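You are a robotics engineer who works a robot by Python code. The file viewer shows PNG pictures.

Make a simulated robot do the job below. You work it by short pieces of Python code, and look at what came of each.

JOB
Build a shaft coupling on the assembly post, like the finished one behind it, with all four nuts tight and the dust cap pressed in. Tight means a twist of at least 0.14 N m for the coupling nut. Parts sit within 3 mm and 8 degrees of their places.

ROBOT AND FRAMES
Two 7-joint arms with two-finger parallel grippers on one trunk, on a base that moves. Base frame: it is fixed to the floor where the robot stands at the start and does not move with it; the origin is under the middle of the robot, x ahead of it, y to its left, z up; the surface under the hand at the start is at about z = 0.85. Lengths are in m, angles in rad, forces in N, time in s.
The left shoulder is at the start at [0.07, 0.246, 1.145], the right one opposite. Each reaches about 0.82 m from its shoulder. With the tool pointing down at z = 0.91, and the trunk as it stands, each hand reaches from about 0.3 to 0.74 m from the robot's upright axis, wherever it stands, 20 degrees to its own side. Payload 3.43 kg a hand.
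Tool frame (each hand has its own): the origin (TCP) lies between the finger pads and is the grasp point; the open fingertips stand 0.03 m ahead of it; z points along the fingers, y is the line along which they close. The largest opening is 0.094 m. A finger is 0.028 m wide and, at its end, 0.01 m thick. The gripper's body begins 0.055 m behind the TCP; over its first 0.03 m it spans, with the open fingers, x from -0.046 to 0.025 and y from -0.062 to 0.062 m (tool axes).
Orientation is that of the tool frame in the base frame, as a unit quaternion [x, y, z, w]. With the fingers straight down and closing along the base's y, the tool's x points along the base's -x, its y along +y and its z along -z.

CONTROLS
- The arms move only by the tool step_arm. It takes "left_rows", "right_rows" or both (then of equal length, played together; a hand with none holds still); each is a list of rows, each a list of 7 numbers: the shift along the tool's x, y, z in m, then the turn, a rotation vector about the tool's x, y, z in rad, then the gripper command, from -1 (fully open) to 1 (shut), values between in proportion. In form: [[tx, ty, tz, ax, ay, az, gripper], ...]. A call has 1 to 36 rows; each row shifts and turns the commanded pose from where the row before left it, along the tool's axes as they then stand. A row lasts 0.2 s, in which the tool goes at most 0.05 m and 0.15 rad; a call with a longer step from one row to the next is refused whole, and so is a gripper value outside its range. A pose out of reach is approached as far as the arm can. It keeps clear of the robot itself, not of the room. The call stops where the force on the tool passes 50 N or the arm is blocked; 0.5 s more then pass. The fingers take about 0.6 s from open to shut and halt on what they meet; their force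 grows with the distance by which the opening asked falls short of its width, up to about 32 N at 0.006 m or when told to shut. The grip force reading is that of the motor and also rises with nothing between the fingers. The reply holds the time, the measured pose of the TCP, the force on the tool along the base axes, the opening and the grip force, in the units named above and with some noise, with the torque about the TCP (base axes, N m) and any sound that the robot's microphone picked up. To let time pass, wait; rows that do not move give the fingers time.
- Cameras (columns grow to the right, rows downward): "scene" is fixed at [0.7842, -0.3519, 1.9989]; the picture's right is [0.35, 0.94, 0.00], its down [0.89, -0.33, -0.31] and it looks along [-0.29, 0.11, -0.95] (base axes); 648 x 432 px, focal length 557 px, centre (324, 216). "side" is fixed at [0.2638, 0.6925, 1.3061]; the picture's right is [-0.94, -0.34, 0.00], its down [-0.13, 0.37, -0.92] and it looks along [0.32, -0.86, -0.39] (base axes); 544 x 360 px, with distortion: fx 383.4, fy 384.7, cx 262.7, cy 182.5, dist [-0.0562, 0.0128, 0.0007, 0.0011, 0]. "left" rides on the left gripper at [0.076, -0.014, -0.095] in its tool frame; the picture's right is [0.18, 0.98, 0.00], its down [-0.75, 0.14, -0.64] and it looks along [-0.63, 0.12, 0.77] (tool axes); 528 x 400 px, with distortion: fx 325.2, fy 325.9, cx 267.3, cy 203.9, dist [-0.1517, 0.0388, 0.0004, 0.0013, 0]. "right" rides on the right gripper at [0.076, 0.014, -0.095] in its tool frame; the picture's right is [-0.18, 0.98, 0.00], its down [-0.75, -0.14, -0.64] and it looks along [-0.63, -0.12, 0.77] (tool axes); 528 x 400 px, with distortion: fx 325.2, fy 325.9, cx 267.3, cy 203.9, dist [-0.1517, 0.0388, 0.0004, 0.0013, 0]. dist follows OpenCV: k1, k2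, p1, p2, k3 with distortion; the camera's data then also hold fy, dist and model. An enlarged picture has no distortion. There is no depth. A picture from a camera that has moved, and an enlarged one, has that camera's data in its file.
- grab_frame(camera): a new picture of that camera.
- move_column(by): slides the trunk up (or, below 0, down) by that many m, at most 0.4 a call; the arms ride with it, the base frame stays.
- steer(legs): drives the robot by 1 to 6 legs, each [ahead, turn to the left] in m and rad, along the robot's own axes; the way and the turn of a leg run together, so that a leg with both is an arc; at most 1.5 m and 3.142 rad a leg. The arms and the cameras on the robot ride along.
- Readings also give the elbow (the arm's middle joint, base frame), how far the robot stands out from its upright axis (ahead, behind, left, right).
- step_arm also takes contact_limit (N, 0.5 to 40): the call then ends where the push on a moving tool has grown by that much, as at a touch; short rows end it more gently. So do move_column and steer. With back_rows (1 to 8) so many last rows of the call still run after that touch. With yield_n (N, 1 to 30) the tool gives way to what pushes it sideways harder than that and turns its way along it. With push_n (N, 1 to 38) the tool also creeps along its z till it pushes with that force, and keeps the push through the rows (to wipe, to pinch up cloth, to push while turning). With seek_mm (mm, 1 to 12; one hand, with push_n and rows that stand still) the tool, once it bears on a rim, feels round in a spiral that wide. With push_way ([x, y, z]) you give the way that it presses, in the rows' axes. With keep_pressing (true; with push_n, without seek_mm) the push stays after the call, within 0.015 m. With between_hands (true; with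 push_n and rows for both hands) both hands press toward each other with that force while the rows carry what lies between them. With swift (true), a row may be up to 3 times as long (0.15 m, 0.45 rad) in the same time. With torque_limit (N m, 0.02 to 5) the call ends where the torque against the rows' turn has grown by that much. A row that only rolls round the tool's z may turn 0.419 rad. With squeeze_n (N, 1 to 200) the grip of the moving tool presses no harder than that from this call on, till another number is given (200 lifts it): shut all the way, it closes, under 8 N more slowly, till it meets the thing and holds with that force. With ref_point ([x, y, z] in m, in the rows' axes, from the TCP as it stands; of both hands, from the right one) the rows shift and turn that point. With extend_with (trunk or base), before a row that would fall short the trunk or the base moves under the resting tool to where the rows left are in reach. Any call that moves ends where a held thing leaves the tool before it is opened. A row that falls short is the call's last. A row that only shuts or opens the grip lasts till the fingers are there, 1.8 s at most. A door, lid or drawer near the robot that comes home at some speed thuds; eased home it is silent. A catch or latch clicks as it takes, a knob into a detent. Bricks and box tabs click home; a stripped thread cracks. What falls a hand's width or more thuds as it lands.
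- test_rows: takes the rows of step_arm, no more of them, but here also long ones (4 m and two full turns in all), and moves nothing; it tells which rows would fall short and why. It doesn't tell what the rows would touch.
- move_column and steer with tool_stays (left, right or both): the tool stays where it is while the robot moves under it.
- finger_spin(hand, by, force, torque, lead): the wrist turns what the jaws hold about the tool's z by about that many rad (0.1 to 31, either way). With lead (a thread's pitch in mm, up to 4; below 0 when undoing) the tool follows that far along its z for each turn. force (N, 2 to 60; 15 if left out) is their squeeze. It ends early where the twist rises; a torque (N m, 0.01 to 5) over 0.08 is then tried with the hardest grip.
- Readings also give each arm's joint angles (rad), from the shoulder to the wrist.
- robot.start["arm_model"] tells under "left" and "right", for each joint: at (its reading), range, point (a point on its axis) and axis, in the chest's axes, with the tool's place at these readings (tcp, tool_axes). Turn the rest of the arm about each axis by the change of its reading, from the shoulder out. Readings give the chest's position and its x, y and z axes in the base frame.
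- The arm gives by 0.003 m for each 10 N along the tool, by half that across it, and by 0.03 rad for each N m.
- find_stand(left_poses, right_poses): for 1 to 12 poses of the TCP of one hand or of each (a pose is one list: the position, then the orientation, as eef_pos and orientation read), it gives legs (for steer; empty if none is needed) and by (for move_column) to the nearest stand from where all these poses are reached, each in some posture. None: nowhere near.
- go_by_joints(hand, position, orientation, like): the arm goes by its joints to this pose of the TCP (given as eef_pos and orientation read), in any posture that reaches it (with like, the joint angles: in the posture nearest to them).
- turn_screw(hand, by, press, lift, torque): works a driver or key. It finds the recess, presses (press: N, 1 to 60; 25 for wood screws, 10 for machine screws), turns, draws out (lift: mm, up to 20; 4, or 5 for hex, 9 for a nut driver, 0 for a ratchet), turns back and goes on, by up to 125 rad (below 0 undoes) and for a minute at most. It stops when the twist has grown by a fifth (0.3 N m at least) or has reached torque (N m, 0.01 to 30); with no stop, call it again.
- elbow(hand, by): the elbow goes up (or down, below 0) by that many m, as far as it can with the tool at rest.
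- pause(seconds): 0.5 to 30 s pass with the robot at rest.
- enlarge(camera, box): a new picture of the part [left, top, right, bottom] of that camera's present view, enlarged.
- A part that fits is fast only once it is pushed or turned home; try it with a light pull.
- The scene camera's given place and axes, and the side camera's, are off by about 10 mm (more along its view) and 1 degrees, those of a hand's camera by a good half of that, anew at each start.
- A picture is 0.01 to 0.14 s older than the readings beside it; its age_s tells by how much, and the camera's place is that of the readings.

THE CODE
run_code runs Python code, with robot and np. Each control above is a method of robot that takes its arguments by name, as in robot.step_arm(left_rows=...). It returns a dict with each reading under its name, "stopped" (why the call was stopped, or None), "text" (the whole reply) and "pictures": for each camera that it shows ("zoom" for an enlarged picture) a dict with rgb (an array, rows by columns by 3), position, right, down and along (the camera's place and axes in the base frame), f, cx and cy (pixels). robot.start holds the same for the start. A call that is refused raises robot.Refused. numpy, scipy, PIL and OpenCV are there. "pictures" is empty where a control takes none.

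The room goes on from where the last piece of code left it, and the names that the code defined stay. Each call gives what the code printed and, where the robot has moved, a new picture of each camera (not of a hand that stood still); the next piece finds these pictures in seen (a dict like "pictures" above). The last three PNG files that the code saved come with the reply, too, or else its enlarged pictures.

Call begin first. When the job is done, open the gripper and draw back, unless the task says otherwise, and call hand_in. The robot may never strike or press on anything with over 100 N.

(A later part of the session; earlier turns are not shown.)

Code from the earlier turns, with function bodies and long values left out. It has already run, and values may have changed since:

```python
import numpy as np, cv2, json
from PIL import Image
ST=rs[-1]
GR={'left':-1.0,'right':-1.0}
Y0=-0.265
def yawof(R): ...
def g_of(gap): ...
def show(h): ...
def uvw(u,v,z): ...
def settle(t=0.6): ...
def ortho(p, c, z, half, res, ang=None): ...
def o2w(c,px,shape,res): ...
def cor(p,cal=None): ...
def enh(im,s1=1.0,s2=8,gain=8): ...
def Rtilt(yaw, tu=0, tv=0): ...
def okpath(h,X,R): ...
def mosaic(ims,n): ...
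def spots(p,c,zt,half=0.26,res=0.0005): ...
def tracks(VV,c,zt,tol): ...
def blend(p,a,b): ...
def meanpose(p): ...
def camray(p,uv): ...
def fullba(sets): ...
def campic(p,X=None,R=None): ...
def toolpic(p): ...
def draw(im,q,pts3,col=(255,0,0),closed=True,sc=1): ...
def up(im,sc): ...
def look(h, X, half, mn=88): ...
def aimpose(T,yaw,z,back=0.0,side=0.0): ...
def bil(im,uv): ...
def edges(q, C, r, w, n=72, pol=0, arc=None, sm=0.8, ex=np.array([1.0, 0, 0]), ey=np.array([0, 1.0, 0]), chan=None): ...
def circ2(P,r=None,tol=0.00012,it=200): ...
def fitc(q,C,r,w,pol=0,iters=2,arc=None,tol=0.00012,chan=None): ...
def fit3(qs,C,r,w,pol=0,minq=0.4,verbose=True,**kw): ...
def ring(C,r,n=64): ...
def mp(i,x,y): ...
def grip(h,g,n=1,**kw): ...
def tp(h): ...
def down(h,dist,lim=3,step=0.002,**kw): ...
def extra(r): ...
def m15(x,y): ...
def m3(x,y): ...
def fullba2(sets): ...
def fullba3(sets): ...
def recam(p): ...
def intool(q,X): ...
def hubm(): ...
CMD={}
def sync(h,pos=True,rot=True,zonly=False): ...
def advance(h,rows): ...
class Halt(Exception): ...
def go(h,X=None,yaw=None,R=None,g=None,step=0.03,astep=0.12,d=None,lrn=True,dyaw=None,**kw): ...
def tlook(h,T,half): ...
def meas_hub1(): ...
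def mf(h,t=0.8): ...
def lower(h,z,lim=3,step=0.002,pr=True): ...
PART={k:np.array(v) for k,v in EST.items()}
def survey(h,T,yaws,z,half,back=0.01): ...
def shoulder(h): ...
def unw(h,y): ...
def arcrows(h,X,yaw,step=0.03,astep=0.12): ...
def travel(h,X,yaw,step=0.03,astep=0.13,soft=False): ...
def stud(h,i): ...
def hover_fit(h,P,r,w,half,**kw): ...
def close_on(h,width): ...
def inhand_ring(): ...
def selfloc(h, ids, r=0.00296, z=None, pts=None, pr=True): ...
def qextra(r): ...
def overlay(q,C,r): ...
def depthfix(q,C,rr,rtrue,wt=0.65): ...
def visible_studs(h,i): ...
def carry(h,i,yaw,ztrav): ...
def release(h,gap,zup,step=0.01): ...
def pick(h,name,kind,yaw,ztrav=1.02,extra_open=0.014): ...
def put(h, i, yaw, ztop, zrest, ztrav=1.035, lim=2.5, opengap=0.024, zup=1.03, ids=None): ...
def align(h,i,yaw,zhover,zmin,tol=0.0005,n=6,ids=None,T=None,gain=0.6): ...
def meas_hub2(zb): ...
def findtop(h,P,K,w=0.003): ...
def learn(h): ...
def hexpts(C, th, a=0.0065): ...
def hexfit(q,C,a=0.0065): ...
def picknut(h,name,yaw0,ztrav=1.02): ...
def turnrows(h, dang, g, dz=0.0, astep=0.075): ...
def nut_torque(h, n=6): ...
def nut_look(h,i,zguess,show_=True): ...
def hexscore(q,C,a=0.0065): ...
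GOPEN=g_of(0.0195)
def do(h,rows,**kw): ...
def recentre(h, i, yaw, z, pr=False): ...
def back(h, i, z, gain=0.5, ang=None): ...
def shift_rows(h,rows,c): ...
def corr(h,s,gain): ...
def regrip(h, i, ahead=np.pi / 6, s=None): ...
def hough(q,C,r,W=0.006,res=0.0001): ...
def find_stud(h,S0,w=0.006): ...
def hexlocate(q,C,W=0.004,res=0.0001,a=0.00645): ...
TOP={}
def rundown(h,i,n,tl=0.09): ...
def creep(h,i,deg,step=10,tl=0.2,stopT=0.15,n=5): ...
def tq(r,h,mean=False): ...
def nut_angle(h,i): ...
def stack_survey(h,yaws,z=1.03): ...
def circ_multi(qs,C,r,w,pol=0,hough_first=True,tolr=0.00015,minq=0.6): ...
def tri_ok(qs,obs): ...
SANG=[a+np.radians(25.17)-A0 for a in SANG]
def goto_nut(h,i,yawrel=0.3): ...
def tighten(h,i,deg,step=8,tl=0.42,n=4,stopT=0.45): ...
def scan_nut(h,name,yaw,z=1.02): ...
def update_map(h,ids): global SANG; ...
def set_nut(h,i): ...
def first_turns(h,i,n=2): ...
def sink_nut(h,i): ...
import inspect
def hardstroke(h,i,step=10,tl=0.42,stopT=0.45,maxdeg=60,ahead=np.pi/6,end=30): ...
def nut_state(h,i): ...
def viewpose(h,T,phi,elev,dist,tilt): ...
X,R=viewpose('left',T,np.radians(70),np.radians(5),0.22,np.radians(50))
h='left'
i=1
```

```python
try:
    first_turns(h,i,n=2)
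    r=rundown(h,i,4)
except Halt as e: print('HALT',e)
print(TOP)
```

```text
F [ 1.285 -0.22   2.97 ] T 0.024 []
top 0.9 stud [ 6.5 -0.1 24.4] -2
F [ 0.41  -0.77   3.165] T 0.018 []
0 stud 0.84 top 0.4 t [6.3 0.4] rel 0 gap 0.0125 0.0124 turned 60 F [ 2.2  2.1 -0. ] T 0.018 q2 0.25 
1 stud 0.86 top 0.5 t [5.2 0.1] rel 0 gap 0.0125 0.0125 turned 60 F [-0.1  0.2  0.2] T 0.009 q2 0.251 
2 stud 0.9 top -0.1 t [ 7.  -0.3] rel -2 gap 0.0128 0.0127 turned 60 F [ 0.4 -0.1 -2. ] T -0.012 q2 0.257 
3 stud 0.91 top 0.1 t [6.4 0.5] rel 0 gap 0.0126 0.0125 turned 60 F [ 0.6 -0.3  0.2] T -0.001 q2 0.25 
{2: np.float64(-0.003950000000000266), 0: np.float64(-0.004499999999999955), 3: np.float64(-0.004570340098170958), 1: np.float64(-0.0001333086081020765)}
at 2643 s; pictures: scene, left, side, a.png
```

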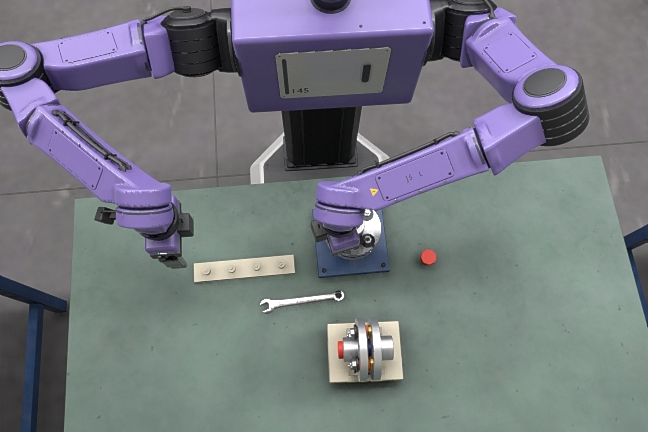

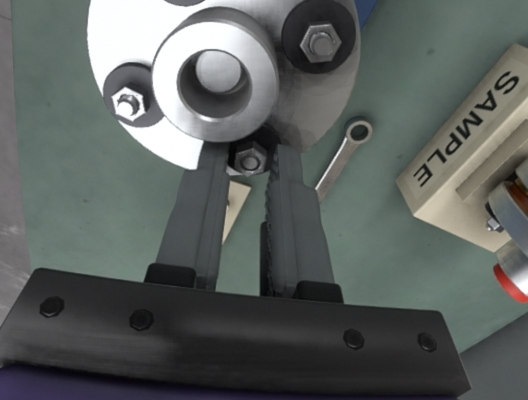

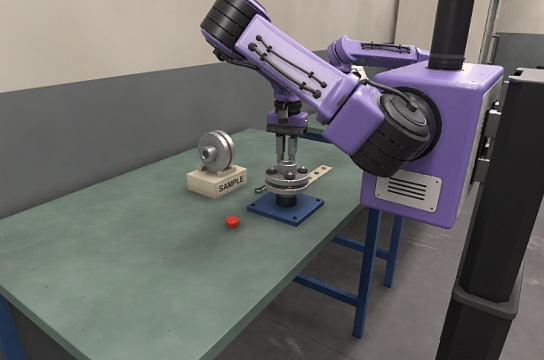

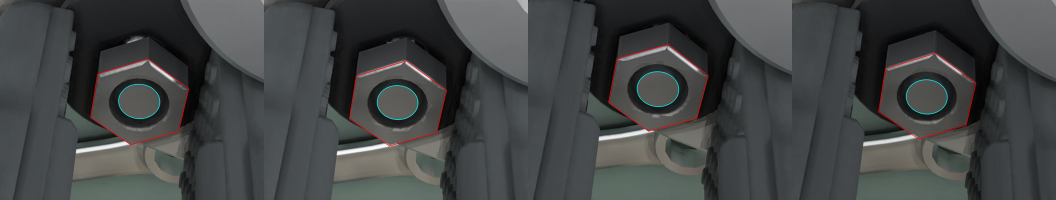

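```python
try: r=rundown(h,i,10)
except Halt as e: print('HALT',e)
print(TOP)
```

```text
0 stud 0.93 top -0.4 t [6.  0.1] rel 0 gap 0.0127 0.0126 turned 60 F [-1.2  0.6 -0.1] T 0.007 q2 0.255 
1 stud 0.96 top -0.3 t [ 6.5 -0.4] rel -2 gap 0.0126 0.0125 turned 7 F [ 1.8 -0.5  2.6] T 0.007 q2 0.257 
2 stud 0.94 top -0.3 t [ 4.9 -0.7] rel 0 gap 0.0126 0.0125 turned 59 F [-1.2  1.2 -2.8] T 0.033 q2 0.272 
3 stud 0.95 top -0.5 t [6.1 0.4] rel 0 gap 0.0128 0.0127 turned 60 F [ 1.7 -0.3  0.7] T 0.011 q2 0.262 
4 stud 0.97 top -1.1 t [ 7.  -0.1] rel 0 gap 0.0126 0.0125 turned 60 F [-0.9 -1.7  0.1] T 0.015 q2 0.262 
5 stud 0.97 top -1.2 t [6.5 0. ] rel -2 gap 0.013 0.0129 turned 60 F [ 1.4 -0.2  2.9] T 0.009 q2 0.258 
6 stud 0.97 top -1.1 t [6.8 0.1] rel 0 gap 0.0129 0.0128 turned 60 F [-0.9  0.6  0.3] T -0.047 q2 0.264 
7 stud 0.97 top -1.5 t [ 5.9 -0.4] rel 0 gap 0.0128 0.0128 turned 60 F [-0.4  0.6 -0.2] T 0.017 q2 0.267 
8 stud 0.98 top -1.6 t [6.1 0.3] rel 0 gap 0.0127 0.0126 turned 60 F [-0.9  3.1  0. ] T 0.013 q2 0.26 
9 stud 0.98 top -1.8 t [6. 0.] rel 0 gap 0.0128 0.0127 turned 60 F [ 1.6 -0.6  0.8] T 0.0 q2 0.264 
{2: np.float64(-0.003950000000000266), 0: np.float64(-0.004499999999999955), 3: np.float64(-0.004570340098170958), 1: np.float64(-0.0020319526034622967)}
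at 2735 s; pictures: scene, side, a.png
```

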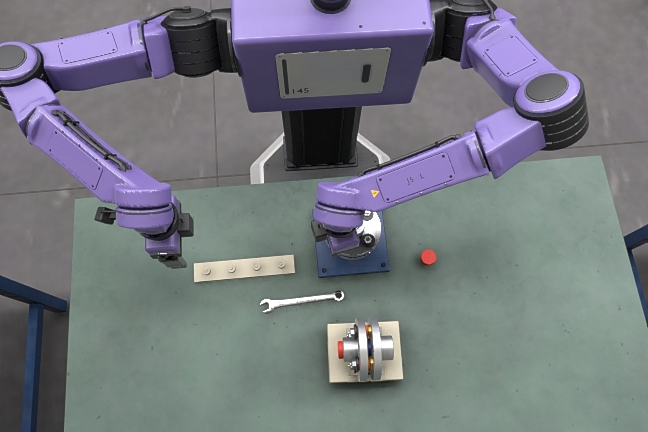

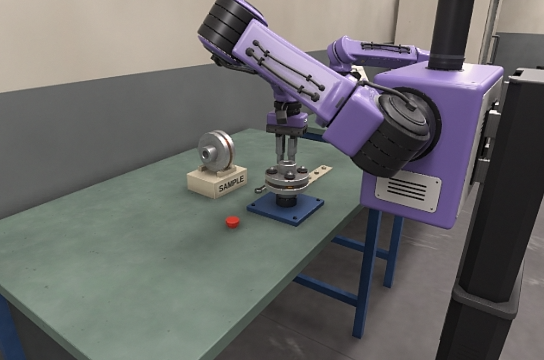

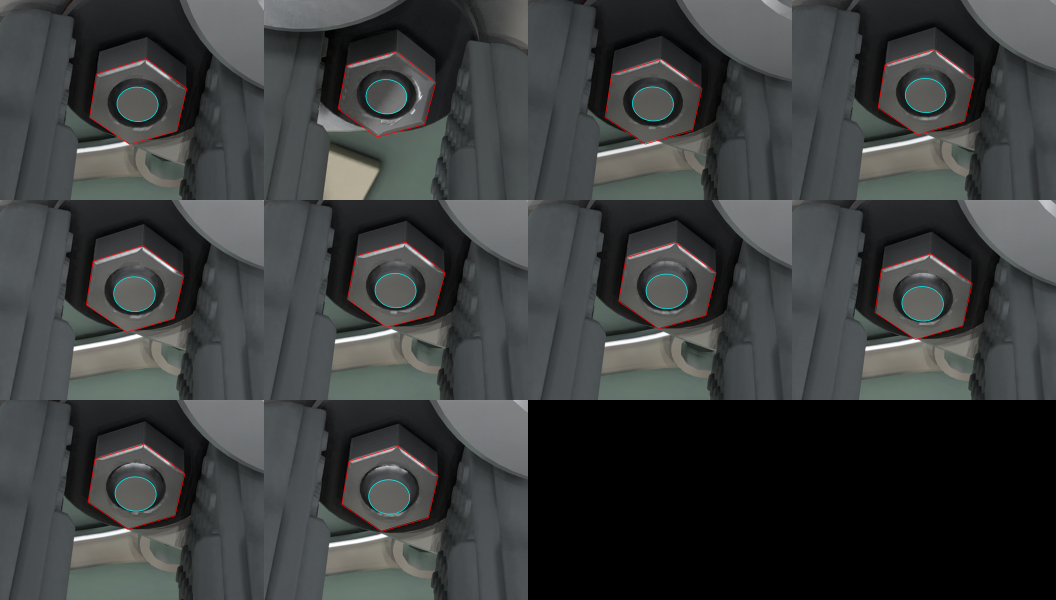

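```python
try: r=rundown(h,i,12)
except Halt as e: print('HALT',e)
print(TOP)
```

```text
0 stud 0.97 top -1.9 t [ 6.  -0.3] rel 0 gap 0.0124 0.0123 turned 60 F [-1.8 -1.7  0.4] T 0.01 q2 0.272 
1 stud 0.98 top -2.2 t [6.3 0.2] rel 0 gap 0.0124 0.0124 turned 60 F [ 0.4 -0.6  0.4] T -0.022 q2 0.271 
2 stud 0.98 top -2.3 t [6.7 0.1] rel 0 gap 0.0127 0.0126 turned 60 F [ 0.9 -0.7  0.4] T 0.006 q2 0.267 
3 stud 0.98 top -2.6 t [ 5.6 -0.1] rel 0 gap 0.0123 0.0123 turned 60 F [-1.3  3.  -0.1] T 0.017 q2 0.269 
4 stud 0.98 top -2.8 t [5.4 0. ] rel 0 gap 0.0126 0.0126 turned 60 F [-1.7  0.2  0. ] T 0.015 q2 0.272 
5 stud 0.98 top -3.0 t [6.4 0.5] rel 0 gap 0.0126 0.0125 turned 60 F [-2.4  1.3  0.3] T 0.004 q2 0.274 
6 stud 0.98 top -3.2 t [ 6.7 -0.5] rel 0 gap 0.0127 0.0126 turned 60 F [ 1.3 -0.5 -0.1] T -0.021 q2 0.272 
7 stud 0.98 top -3.4 t [ 6.4 -0. ] rel 0 gap 0.0125 0.0124 turned 60 F [-1.6  0.6 -0. ] T 0.045 q2 0.274 
8 stud 0.96 top -3.5 t [ 5.8 -0.5] rel 0 gap 0.0127 0.0128 turned 30 F [-0.1  0.5  0. ] T 0.046 q2 0.218 stopped in row 8 (left hand): the torque grew by the amount asked; the commanded pose is now the measured one
{2: np.float64(-0.003950000000000266), 0: np.float64(-0.004499999999999955), 3: np.float64(-0.004570340098170958), 1: np.float64(-0.0037528965334986068)}
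at 2826 s; pictures: scene, left, side, a.png
```

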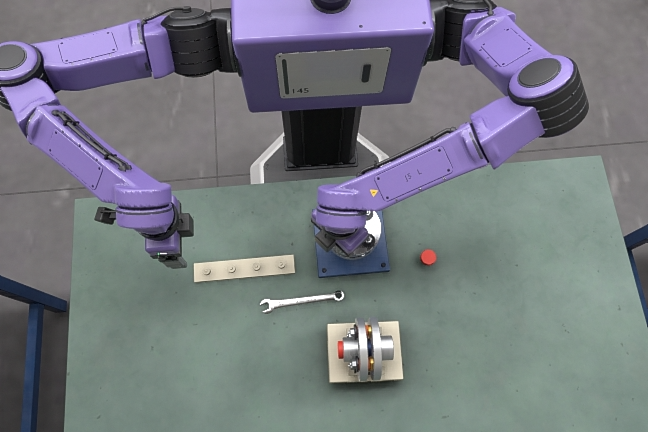

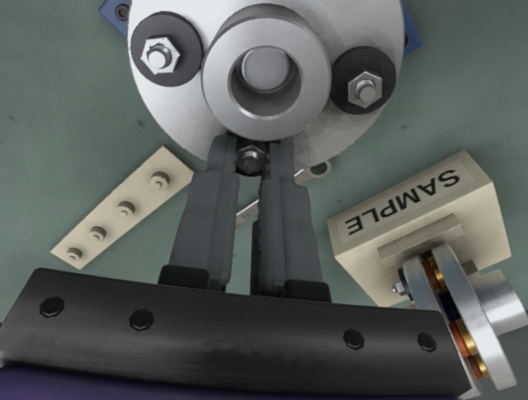

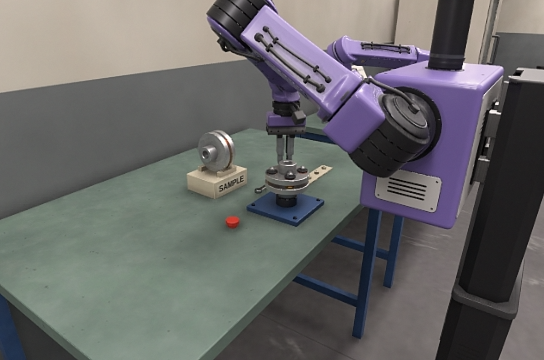

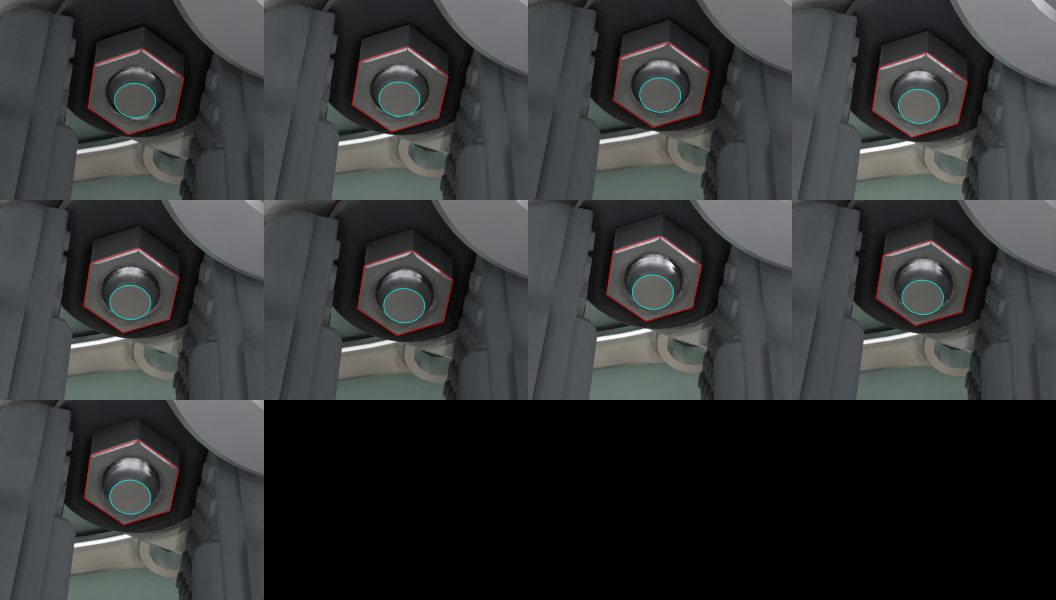

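```python
try:
    out,r=hardstroke(h,i,ahead=np.radians(31))
    out,r=hardstroke(h,i,ahead=np.radians(31))
except Halt as e: print('HALT',e)
```

```text
top -3.65 stud rel -1.7 [ 5.6 -0.5 27.8]
room 33.3 gap 0.0119
   hand 9.6 nut 18.3 lag 0.4 [-0.9  0.1  0.2] first 0.12 rest 0.023 0.0119 []
   hand 19.7 nut 8.5 lag 0.6 [-1.   0.4  0.2] first 0.16 rest 0.032 0.0119 []
   hand 29.7 nut 58.5 lag 0.6 [-1.   0.7 -0. ] first 0.14 rest 0.031 0.0119 []
   hand 33.3 nut 55.7 lag 1.3 [-1.1  0.4  0.3] first 0.13 rest 0.059 0.0119 []
top -3.7 stud rel 0.2 [ 5.8  0.6 28. ]
room 59.5 gap 0.0119
   hand 9.7 nut 46.0 lag 1.8 [2.3 1.2 1. ] first 0.14 rest 0.047 0.0119 []
   hand 19.8 nut 35.7 lag 1.7 [-0.8  0.3  0.3] first 0.21 rest 0.062 0.0119 []
   hand 29.8 nut 26.3 lag 2.1 [-0.4  0.5  0.3] first 0.1 rest 0.074 0.0125 []
   hand 39.8 nut 17.1 lag 3.0 [-1.5  0.4 -0.3] first 0.09 rest 0.082 0.0125 []
   hand 49.8 nut 7.9 lag 3.8 [-1.   3.1  0. ] first 0.27 rest 0.09 0.0125 []
   hand 59.3 nut 58.3 lag 3.7 [-1.8  1.1  0.1] first 0.21 rest 0.092 0.0126 []
at 2873 s; pictures: scene, left, side, 4666_zoom.png, 4673_zoom.png, 4680_zoom.png
```

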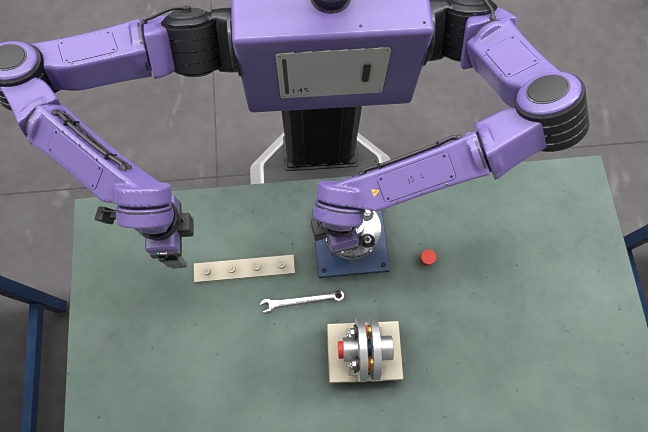

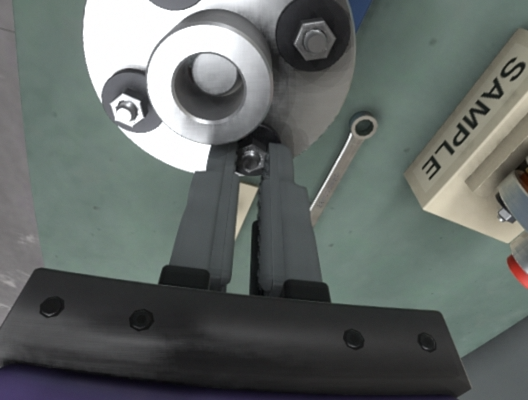

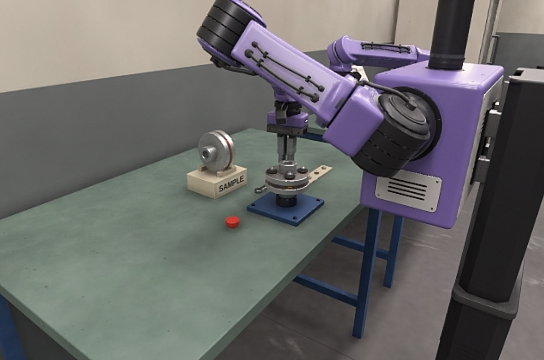

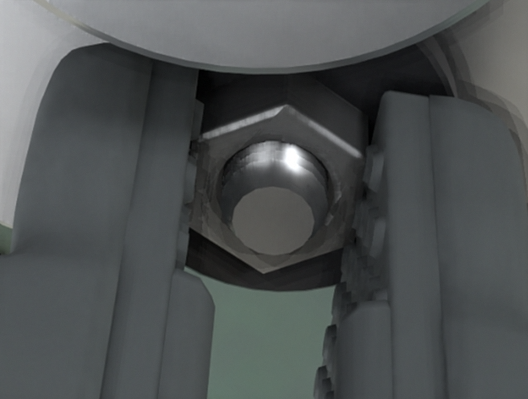

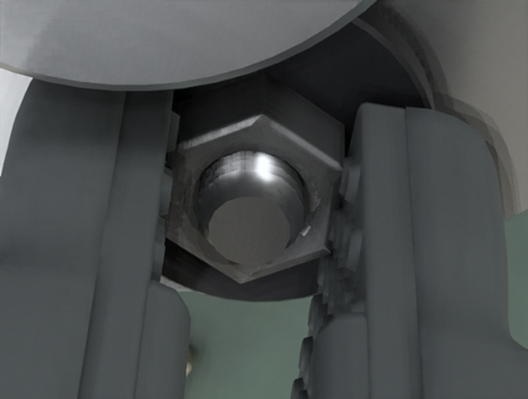

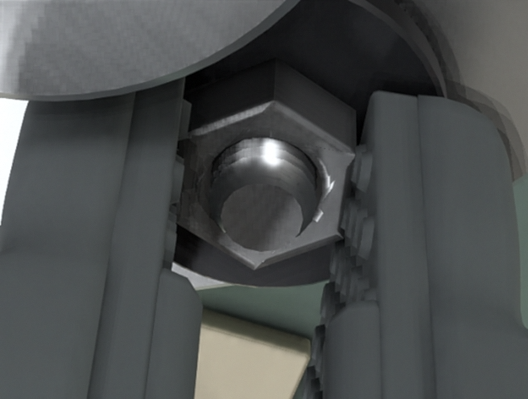

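```python
try:
    out,r=hardstroke(h,i,ahead=np.radians(32))
except Halt as e: print('HALT',e)
```

```text
top -3.85 stud rel 0.2 [ 6.3  0.2 26.9]
room 63.3 gap 0.0119
   hand 9.6 nut 52.5 lag 4.3 [ 0.3  2.7 -0. ] first 0.3 rest 0.109 0.012 []
   hand 19.5 nut 47.2 lag 9.1 [2.  2.  0.1] first 0.24 rest 0.115 0.0126 []
   hand 29.6 nut 42.7 lag 14.5 [2.3 1.3 0.3] first 0.28 rest 0.082 0.0133 []
at 2895 s; pictures: scene, left, side, 4706_zoom.png, 4713_zoom.png, 4720_zoom.png
```

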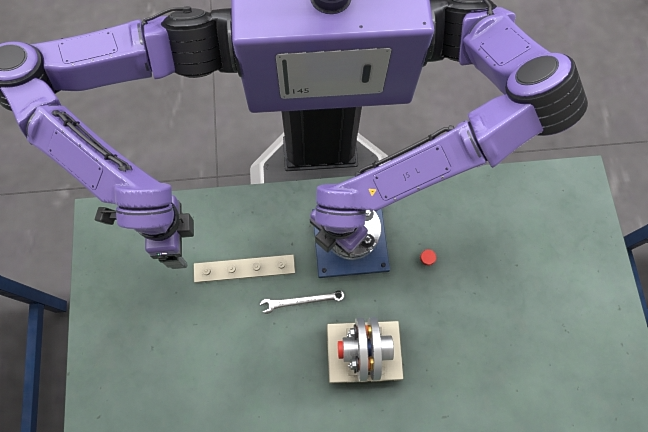

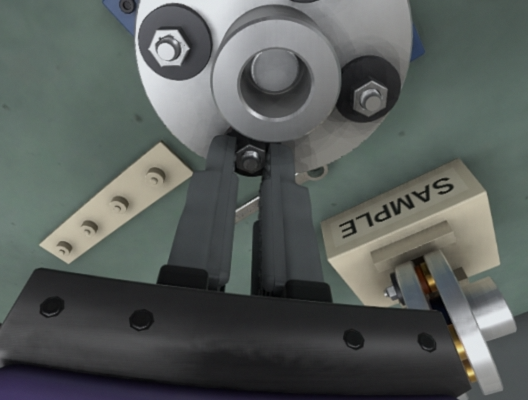

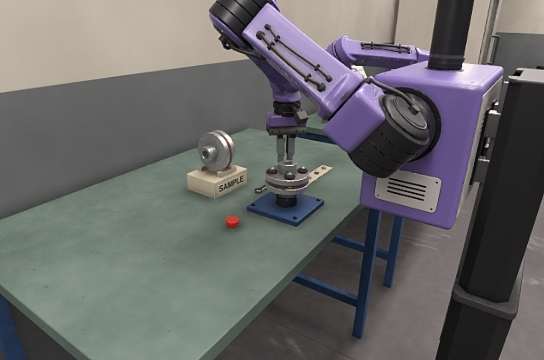

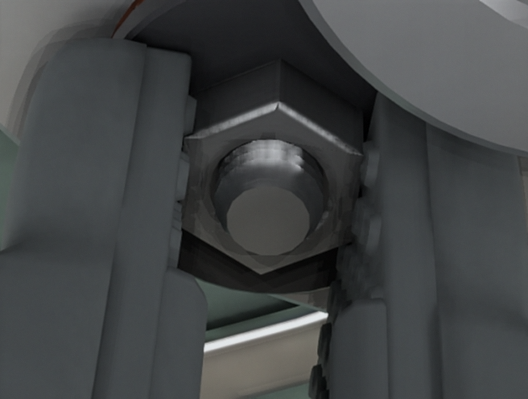

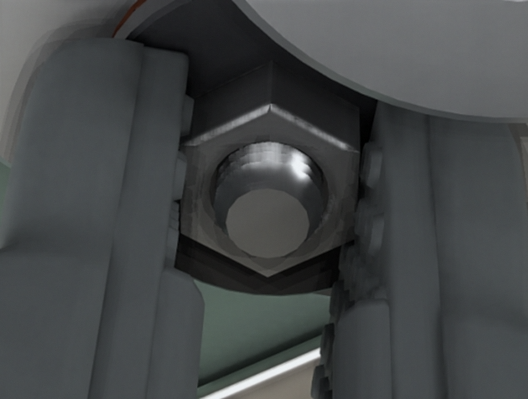

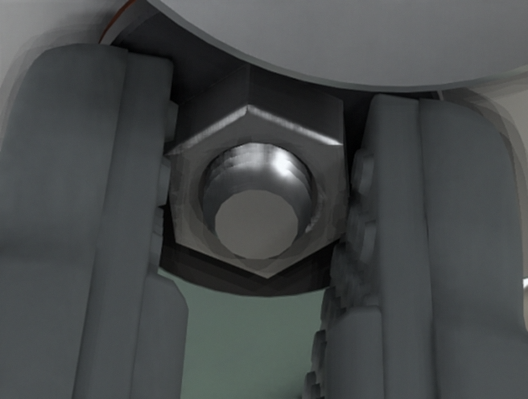

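```python
grip(h,GOPEN);settle(0.5)
s=regrip(h,i,ahead=np.radians(30));print('rel',np.degrees(s['rel']),'yaw rel',np.degrees((yawof(CMD[h][1])-SANG[i]+np.pi)%(2*np.pi)-np.pi))
print('open',nut_torque(h,8),nut_angle(h,i)[:2])
grip(h,1.0,squeeze_n=12);grip(h,1.0,n=3,squeeze_n=200)
print('shut',nut_torque(h,8),nut_angle(h,i)[:2],ST[h+'_finger_gap'])
r=do(h,turnrows(h,np.radians(7),1.0,astep=0.03),torque_limit=0.42);t0=r['time'] if 'time' in r else None
print('first',tq(r,h),[k for k in r.keys()][:8])
for n in [1,1,2,2,4,6,10,16,24]:
    F,T=nut_torque(h,n);a=nut_angle(h,i);print(round(ST['time']-t0,1) if t0 else '',F.round(1),round(T,3),round(a[0],2),round(a[1],2),ST[h+'_finger_gap'])
```

```text
rel -0.14667513034119023 yaw rel 17.65361947846352
open (array([ 0.025 , -0.0075,  0.0537]), np.float64(8.400654537499489e-05)) (np.float64(42.705211262045715), np.float64(0.5660697620392037))
shut (array([-0.635 ,  0.9663, -0.12  ]), np.float64(0.027378917647967925)) (np.float64(42.902171337278375), np.float64(0.5864773751786652)) 0.0119
first 0.2795626068424905 ['stopped', 'text', 'time_s', 'left_eef_pos', 'left_orientation', 'left_force', 'left_wrist_torque', 'left_finger_gap']
 [2.6 1.5 0.2] 0.139 39.47 4.21 0.0125
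 [ 2.4  1.8 -0.5] 0.168 39.34 4.16 0.0125
 [ 2.7  2.  -0.2] 0.111 39.43 4.27 0.0124
 [2.5 2.  0.1] 0.105 39.18 4.02 0.0124
 [ 2.3  1.9 -0.1] 0.109 38.44 3.28 0.0123
 [2.4 1.8 0.2] 0.09 38.11 2.97 0.0123
 [ 2.4  1.8 -0.1] 0.069 37.66 2.53 0.0123
 [2.5 1.8 0.1] 0.081 36.56 1.39 0.0124
 [ 2.5  1.9 -0. ] 0.059 37.18 2.09 0.0124
at 2944 s; pictures: scene, left, side, 4792_zoom.png, 4810_zoom.png, 4836_zoom.png
```

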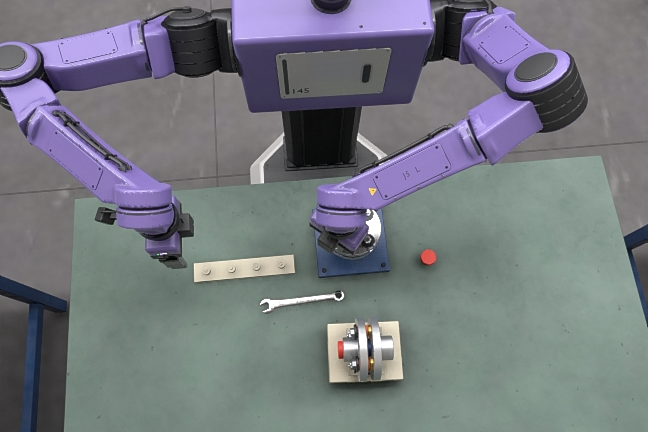

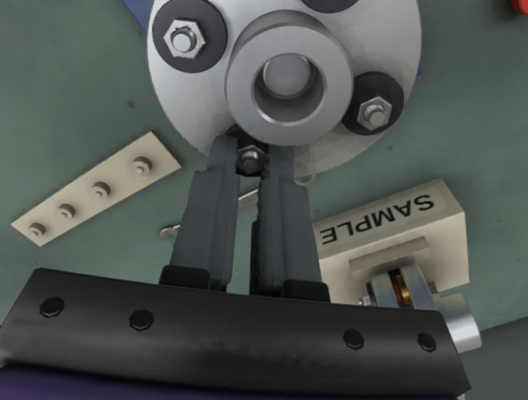

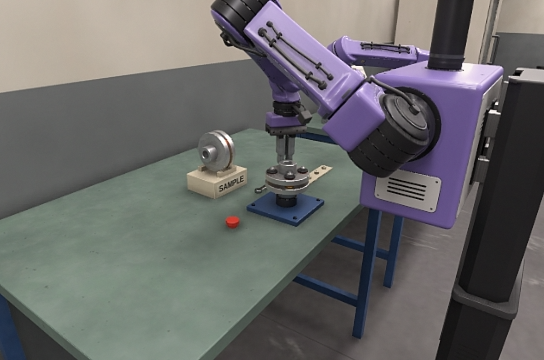

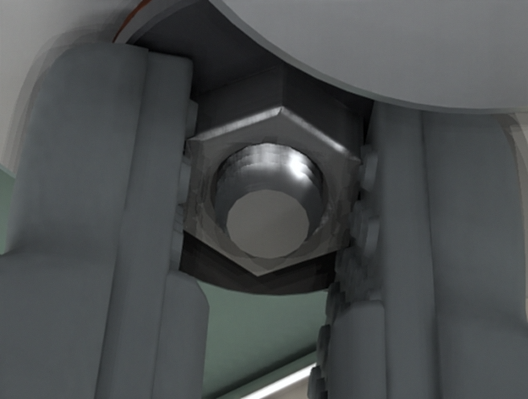

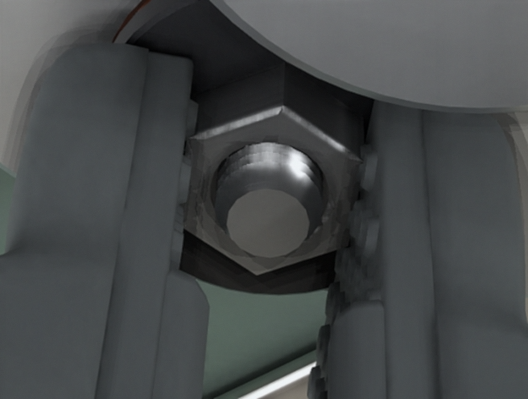

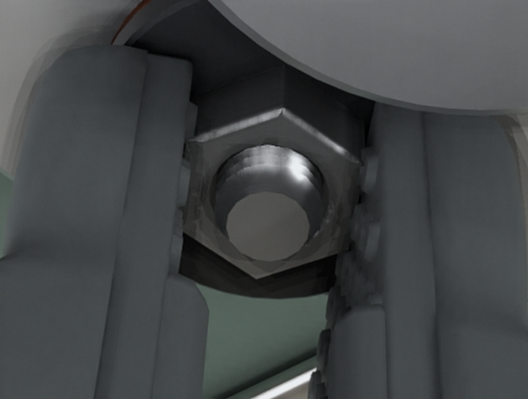

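```python
grip(h,GOPEN);settle(0.5)
go(h,[None,None,1.03],lrn=False)
travel('left',uvw(0.66,0.16,1.03),Y0-0.5)
h='right';GR[h]=g_of(0.07)
WR=np.array([0.604,-0.253,0.856]);WO=np.array([0.571,-0.403,0.856])
wa=np.arctan2(*(WR-WO)[[1,0]]);print(np.degrees(wa))
Wm=(WR+WO)/2
travel(h,[Wm[0],Wm[1],1.0],wa);settle(0.8)
q=look(h,Wm,0.09);Image.fromarray(cv2.resize(q['rgb'],None,fx=2,fy=2)).save('a.png')
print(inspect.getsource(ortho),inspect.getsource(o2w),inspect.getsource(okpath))
```

```text
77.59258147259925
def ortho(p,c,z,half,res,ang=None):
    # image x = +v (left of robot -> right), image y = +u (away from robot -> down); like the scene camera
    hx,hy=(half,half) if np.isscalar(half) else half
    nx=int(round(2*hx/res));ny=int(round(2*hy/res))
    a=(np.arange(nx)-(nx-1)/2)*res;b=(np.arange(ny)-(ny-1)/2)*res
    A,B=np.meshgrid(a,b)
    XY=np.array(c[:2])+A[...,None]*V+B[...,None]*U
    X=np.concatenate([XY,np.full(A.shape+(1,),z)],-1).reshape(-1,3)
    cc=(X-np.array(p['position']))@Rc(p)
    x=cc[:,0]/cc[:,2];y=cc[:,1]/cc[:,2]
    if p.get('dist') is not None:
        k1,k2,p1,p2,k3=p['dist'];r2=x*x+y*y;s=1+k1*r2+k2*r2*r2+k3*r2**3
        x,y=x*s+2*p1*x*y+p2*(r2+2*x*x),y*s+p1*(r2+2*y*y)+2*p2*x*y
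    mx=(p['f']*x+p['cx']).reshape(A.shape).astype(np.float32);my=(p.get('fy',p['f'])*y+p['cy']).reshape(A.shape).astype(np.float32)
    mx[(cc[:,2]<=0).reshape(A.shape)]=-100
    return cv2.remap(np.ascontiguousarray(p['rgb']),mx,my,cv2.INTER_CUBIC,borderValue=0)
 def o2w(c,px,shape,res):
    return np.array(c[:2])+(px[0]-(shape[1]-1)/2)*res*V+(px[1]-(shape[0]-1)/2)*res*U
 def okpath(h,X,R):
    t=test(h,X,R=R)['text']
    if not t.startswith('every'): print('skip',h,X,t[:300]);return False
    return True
at 2953 s; pictures: scene, right, left, side, a.png
```

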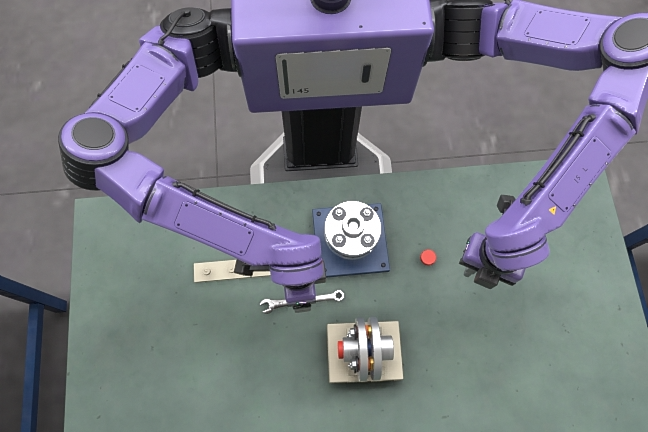

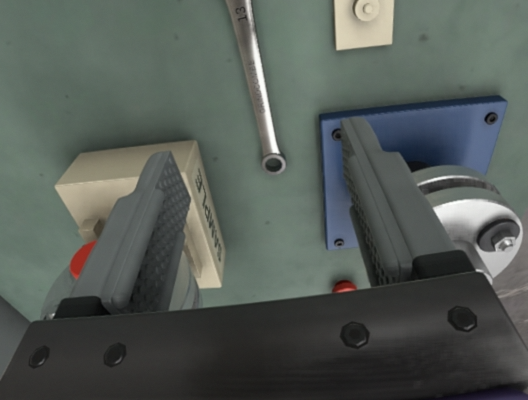

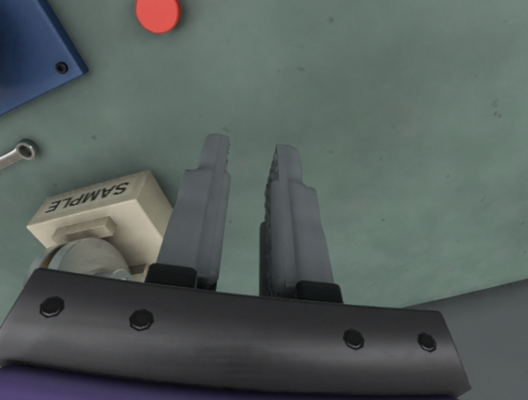

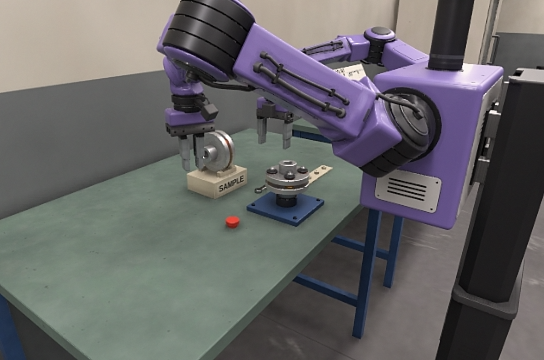

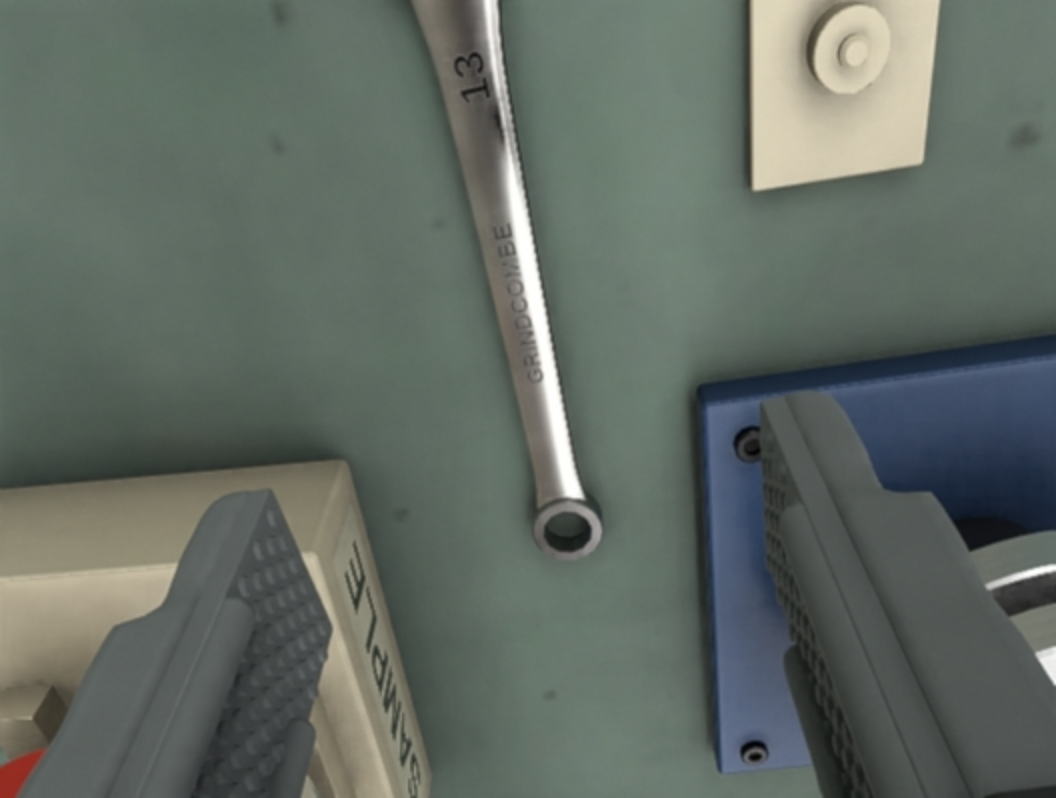

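```python
ims=[]
q=look(h,WR,0.02);ims.append(q['rgb'])
wd=np.array([np.cos(wa),np.sin(wa),0])
QW=[]
travel(h,np.r_[(WO+wd*0.0)[:2],0.93],wa);settle(0.8)
q=look(h,WO,0.025);ims.append(q['rgb']);QW.append(q)
travel(h,np.r_[(WO+wd*0.0)[:2],0.95],wa+np.pi*0.85);settle(0.8)
q=look(h,WO,0.025);ims.append(q['rgb']);QW.append(q)
ims.append(cv2.resize(ortho(QW[0],WO,0.856,(0.033,0.025),0.000125),(528,ims[0].shape[0])))
Image.fromarray(mosaic(ims,2)).save('a.png')
```

```text
at 2960 s; pictures: scene, right, side, a.png
```

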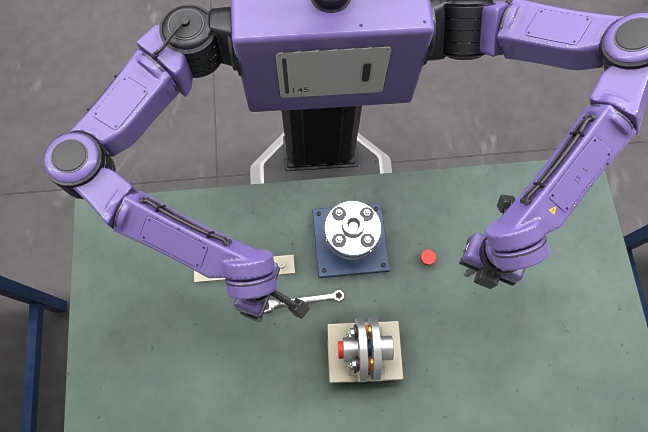

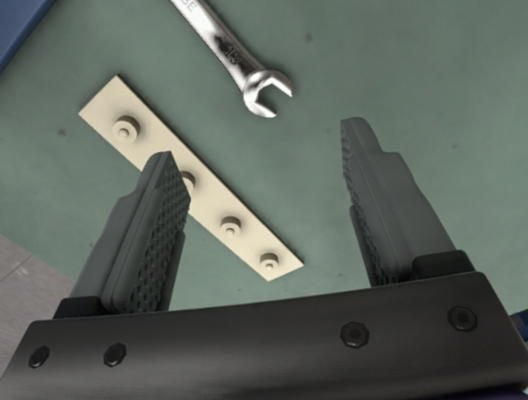

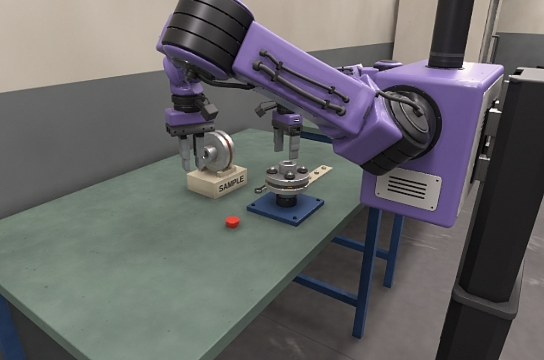

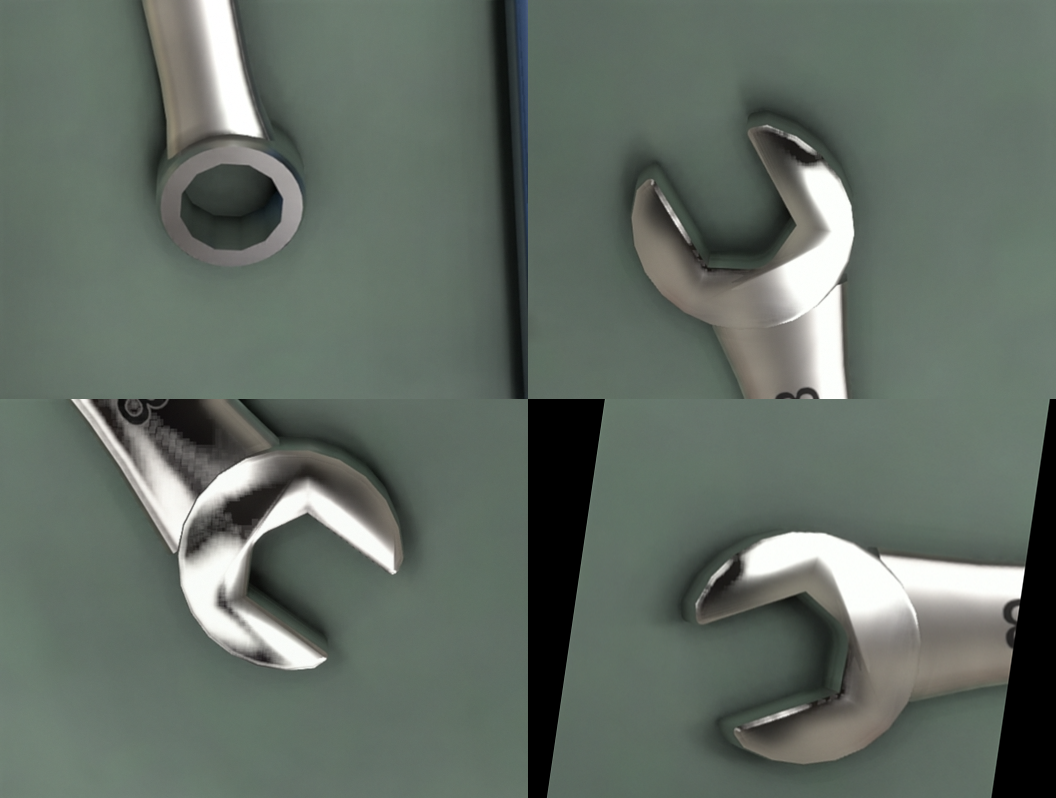

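```python
h='right';i=2
go(h,[None,None,1.03],lrn=False)
GR[h]=GOPEN
travel(h,uvw(0.56,-0.2,1.03),np.radians(100))
goto_nut(h,2,0.3)
def flat_now(h,i):
    s=nut_state(h,i);a=nut_angle(h,i);return s,a
def snug(h,i,deg=10,astep=0.06,tl=0.45,ahead=np.radians(30)):
    s=regrip(h,i,ahead=ahead)
    a0=nut_angle(h,i)
    grip(h,1.0,squeeze_n=12);grip(h,1.0,n=2,squeeze_n=200)
    room=np.degrees((yawof(CMD[h][1])-(SANG[i]-np.radians(32))+np.pi)%(2*np.pi)-np.pi)
    r=do(h,turnrows(h,np.radians(min(deg,room)),1.0,astep=astep),torque_limit=tl)
    T0=tq(r,h);gap=ST[h+'_finger_gap']
    if r['stopped']: sync(h)
    grip(h,GOPEN);settle(0.5);a1=nut_angle(h,i)
    d=(a0[0]-a1[0]+30)%60-30
    print(' room',round(room),'nut',round(a0[0],1),'->',round(a1[0],1),'adv',round(d,1),'lag',round(a1[1],1),'T',round(T0,2),'gap',gap,[x[:80] for x in qextra(r)])
    return d,T0,a1
for a in [0.03,0.06,0.1]:
    snug(h,i,12,a)
```

```text
lower right free  [] X [ 0.545  -0.1718  0.9849] dCMD [-0.3 -0.6 -1.7] F [-0.09 -0.44 -0.01] T [0.0, -0.01, 0.01] gap 0.0194
 room 21 nut 44.5 -> 40.4 adv 4.1 lag 8.8 T 0.21 gap 0.0126 []
 room 18 nut 40.4 -> 38.5 adv 1.9 lag 10.3 T 0.27 gap 0.0127 []
 room 15 nut 38.2 -> 36.9 adv 1.4 lag 10.7 T 0.3 gap 0.0128 []
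at 2993 s; pictures: scene, right, side, 4916_zoom.png, 4918_zoom.png, 4925_zoom.png
```

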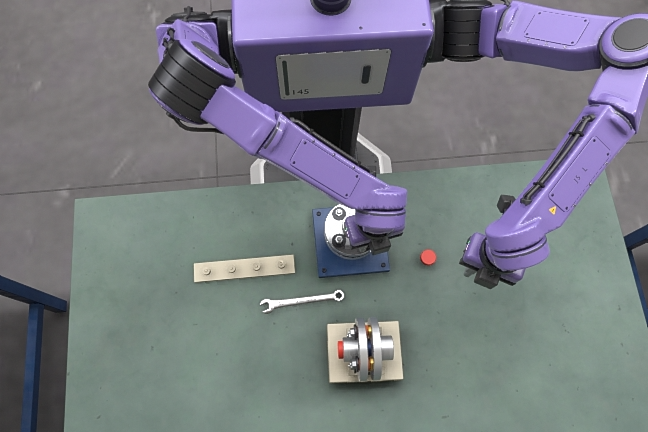

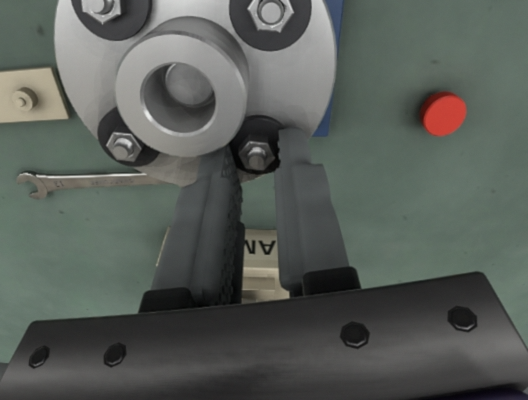

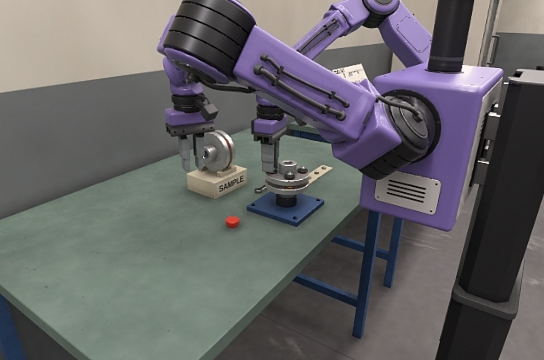

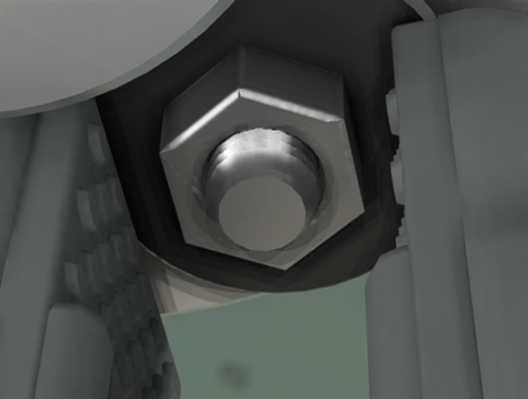

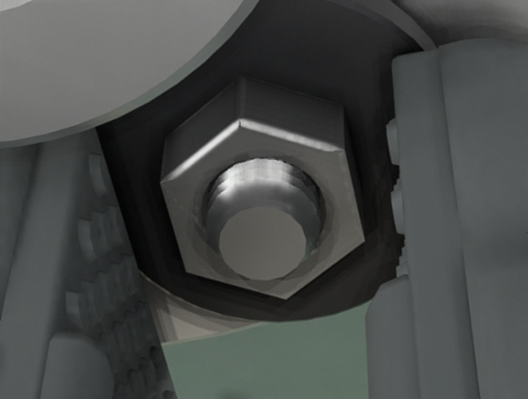

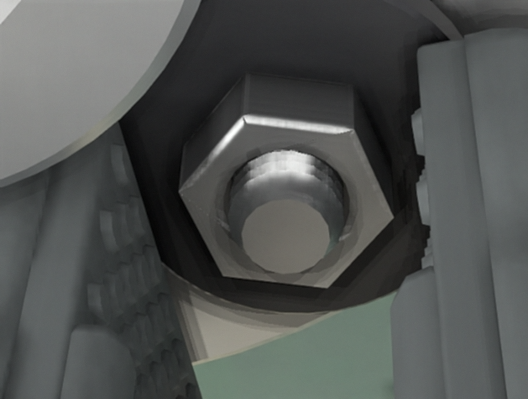

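```python
def slowsnug(h,i,deg=12,rate=0.012,ahead=np.radians(31),pr=True):
    s=regrip(h,i,ahead=ahead)
    a0=nut_angle(h,i)
    grip(h,1.0,squeeze_n=12);grip(h,1.0,n=2,squeeze_n=200)
    room=np.degrees((yawof(CMD[h][1])-(SANG[i]-np.radians(33))+np.pi)%(2*np.pi)-np.pi)
    d=min(deg,room);n=max(1,int(round(d/3)));Ts=[];t0=ST['time_s']
    for k in range(n):
        r=do(h,turnrows(h,np.radians(d/n),1.0,astep=rate),torque_limit=0.45);Ts.append(tq(r,h))
        if r['stopped']: sync(h);break
    dt=ST['time_s']-t0;gap=ST[h+'_finger_gap'];ex=[x[:80] for x in qextra(r)]
    grip(h,GOPEN);settle(0.5);a1=nut_angle(h,i)
    adv=(a0[0]-a1[0]+30)%60-30
    print(' room',round(room),'nut',round(a0[0],1),'->',round(a1[0],1),'adv',round(adv,1),'in',round(dt,1),'s lag',round(a1[1],1),'T',np.round(Ts,2),'gap',gap,ex)
    return adv,dt,Ts
for k in range(5):
    slowsnug(h,i)
```

```text
room 14 nut 36.9 -> 31.5 adv 5.3 in 5.8 s lag 7.6 T [0.19 0.21 0.23 0.27] gap 0.0127 []
 room 10 nut 31.2 -> 28.3 adv 2.9 in 4.3 s lag 6.7 T [0.17 0.3  0.26] gap 0.0124 []
 room 66 nut 28.0 -> 22.5 adv 5.4 in 6.1 s lag 6.7 T [0.15 0.3  0.29 0.25] gap 0.0125 []
 room 60 nut 22.4 -> 19.8 adv 2.6 in 5.8 s lag 9.6 T [0.19 0.3  0.31 0.31] gap 0.0126 []
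 room 58 nut 19.8 -> 19.9 adv -0.1 in 5.7 s lag 11.9 T [0.24 0.27 0.32 0.28] gap 0.0131 []
at 3050 s; pictures: scene, right, side, 5019_zoom.png, 5021_zoom.png, 5031_zoom.png
```

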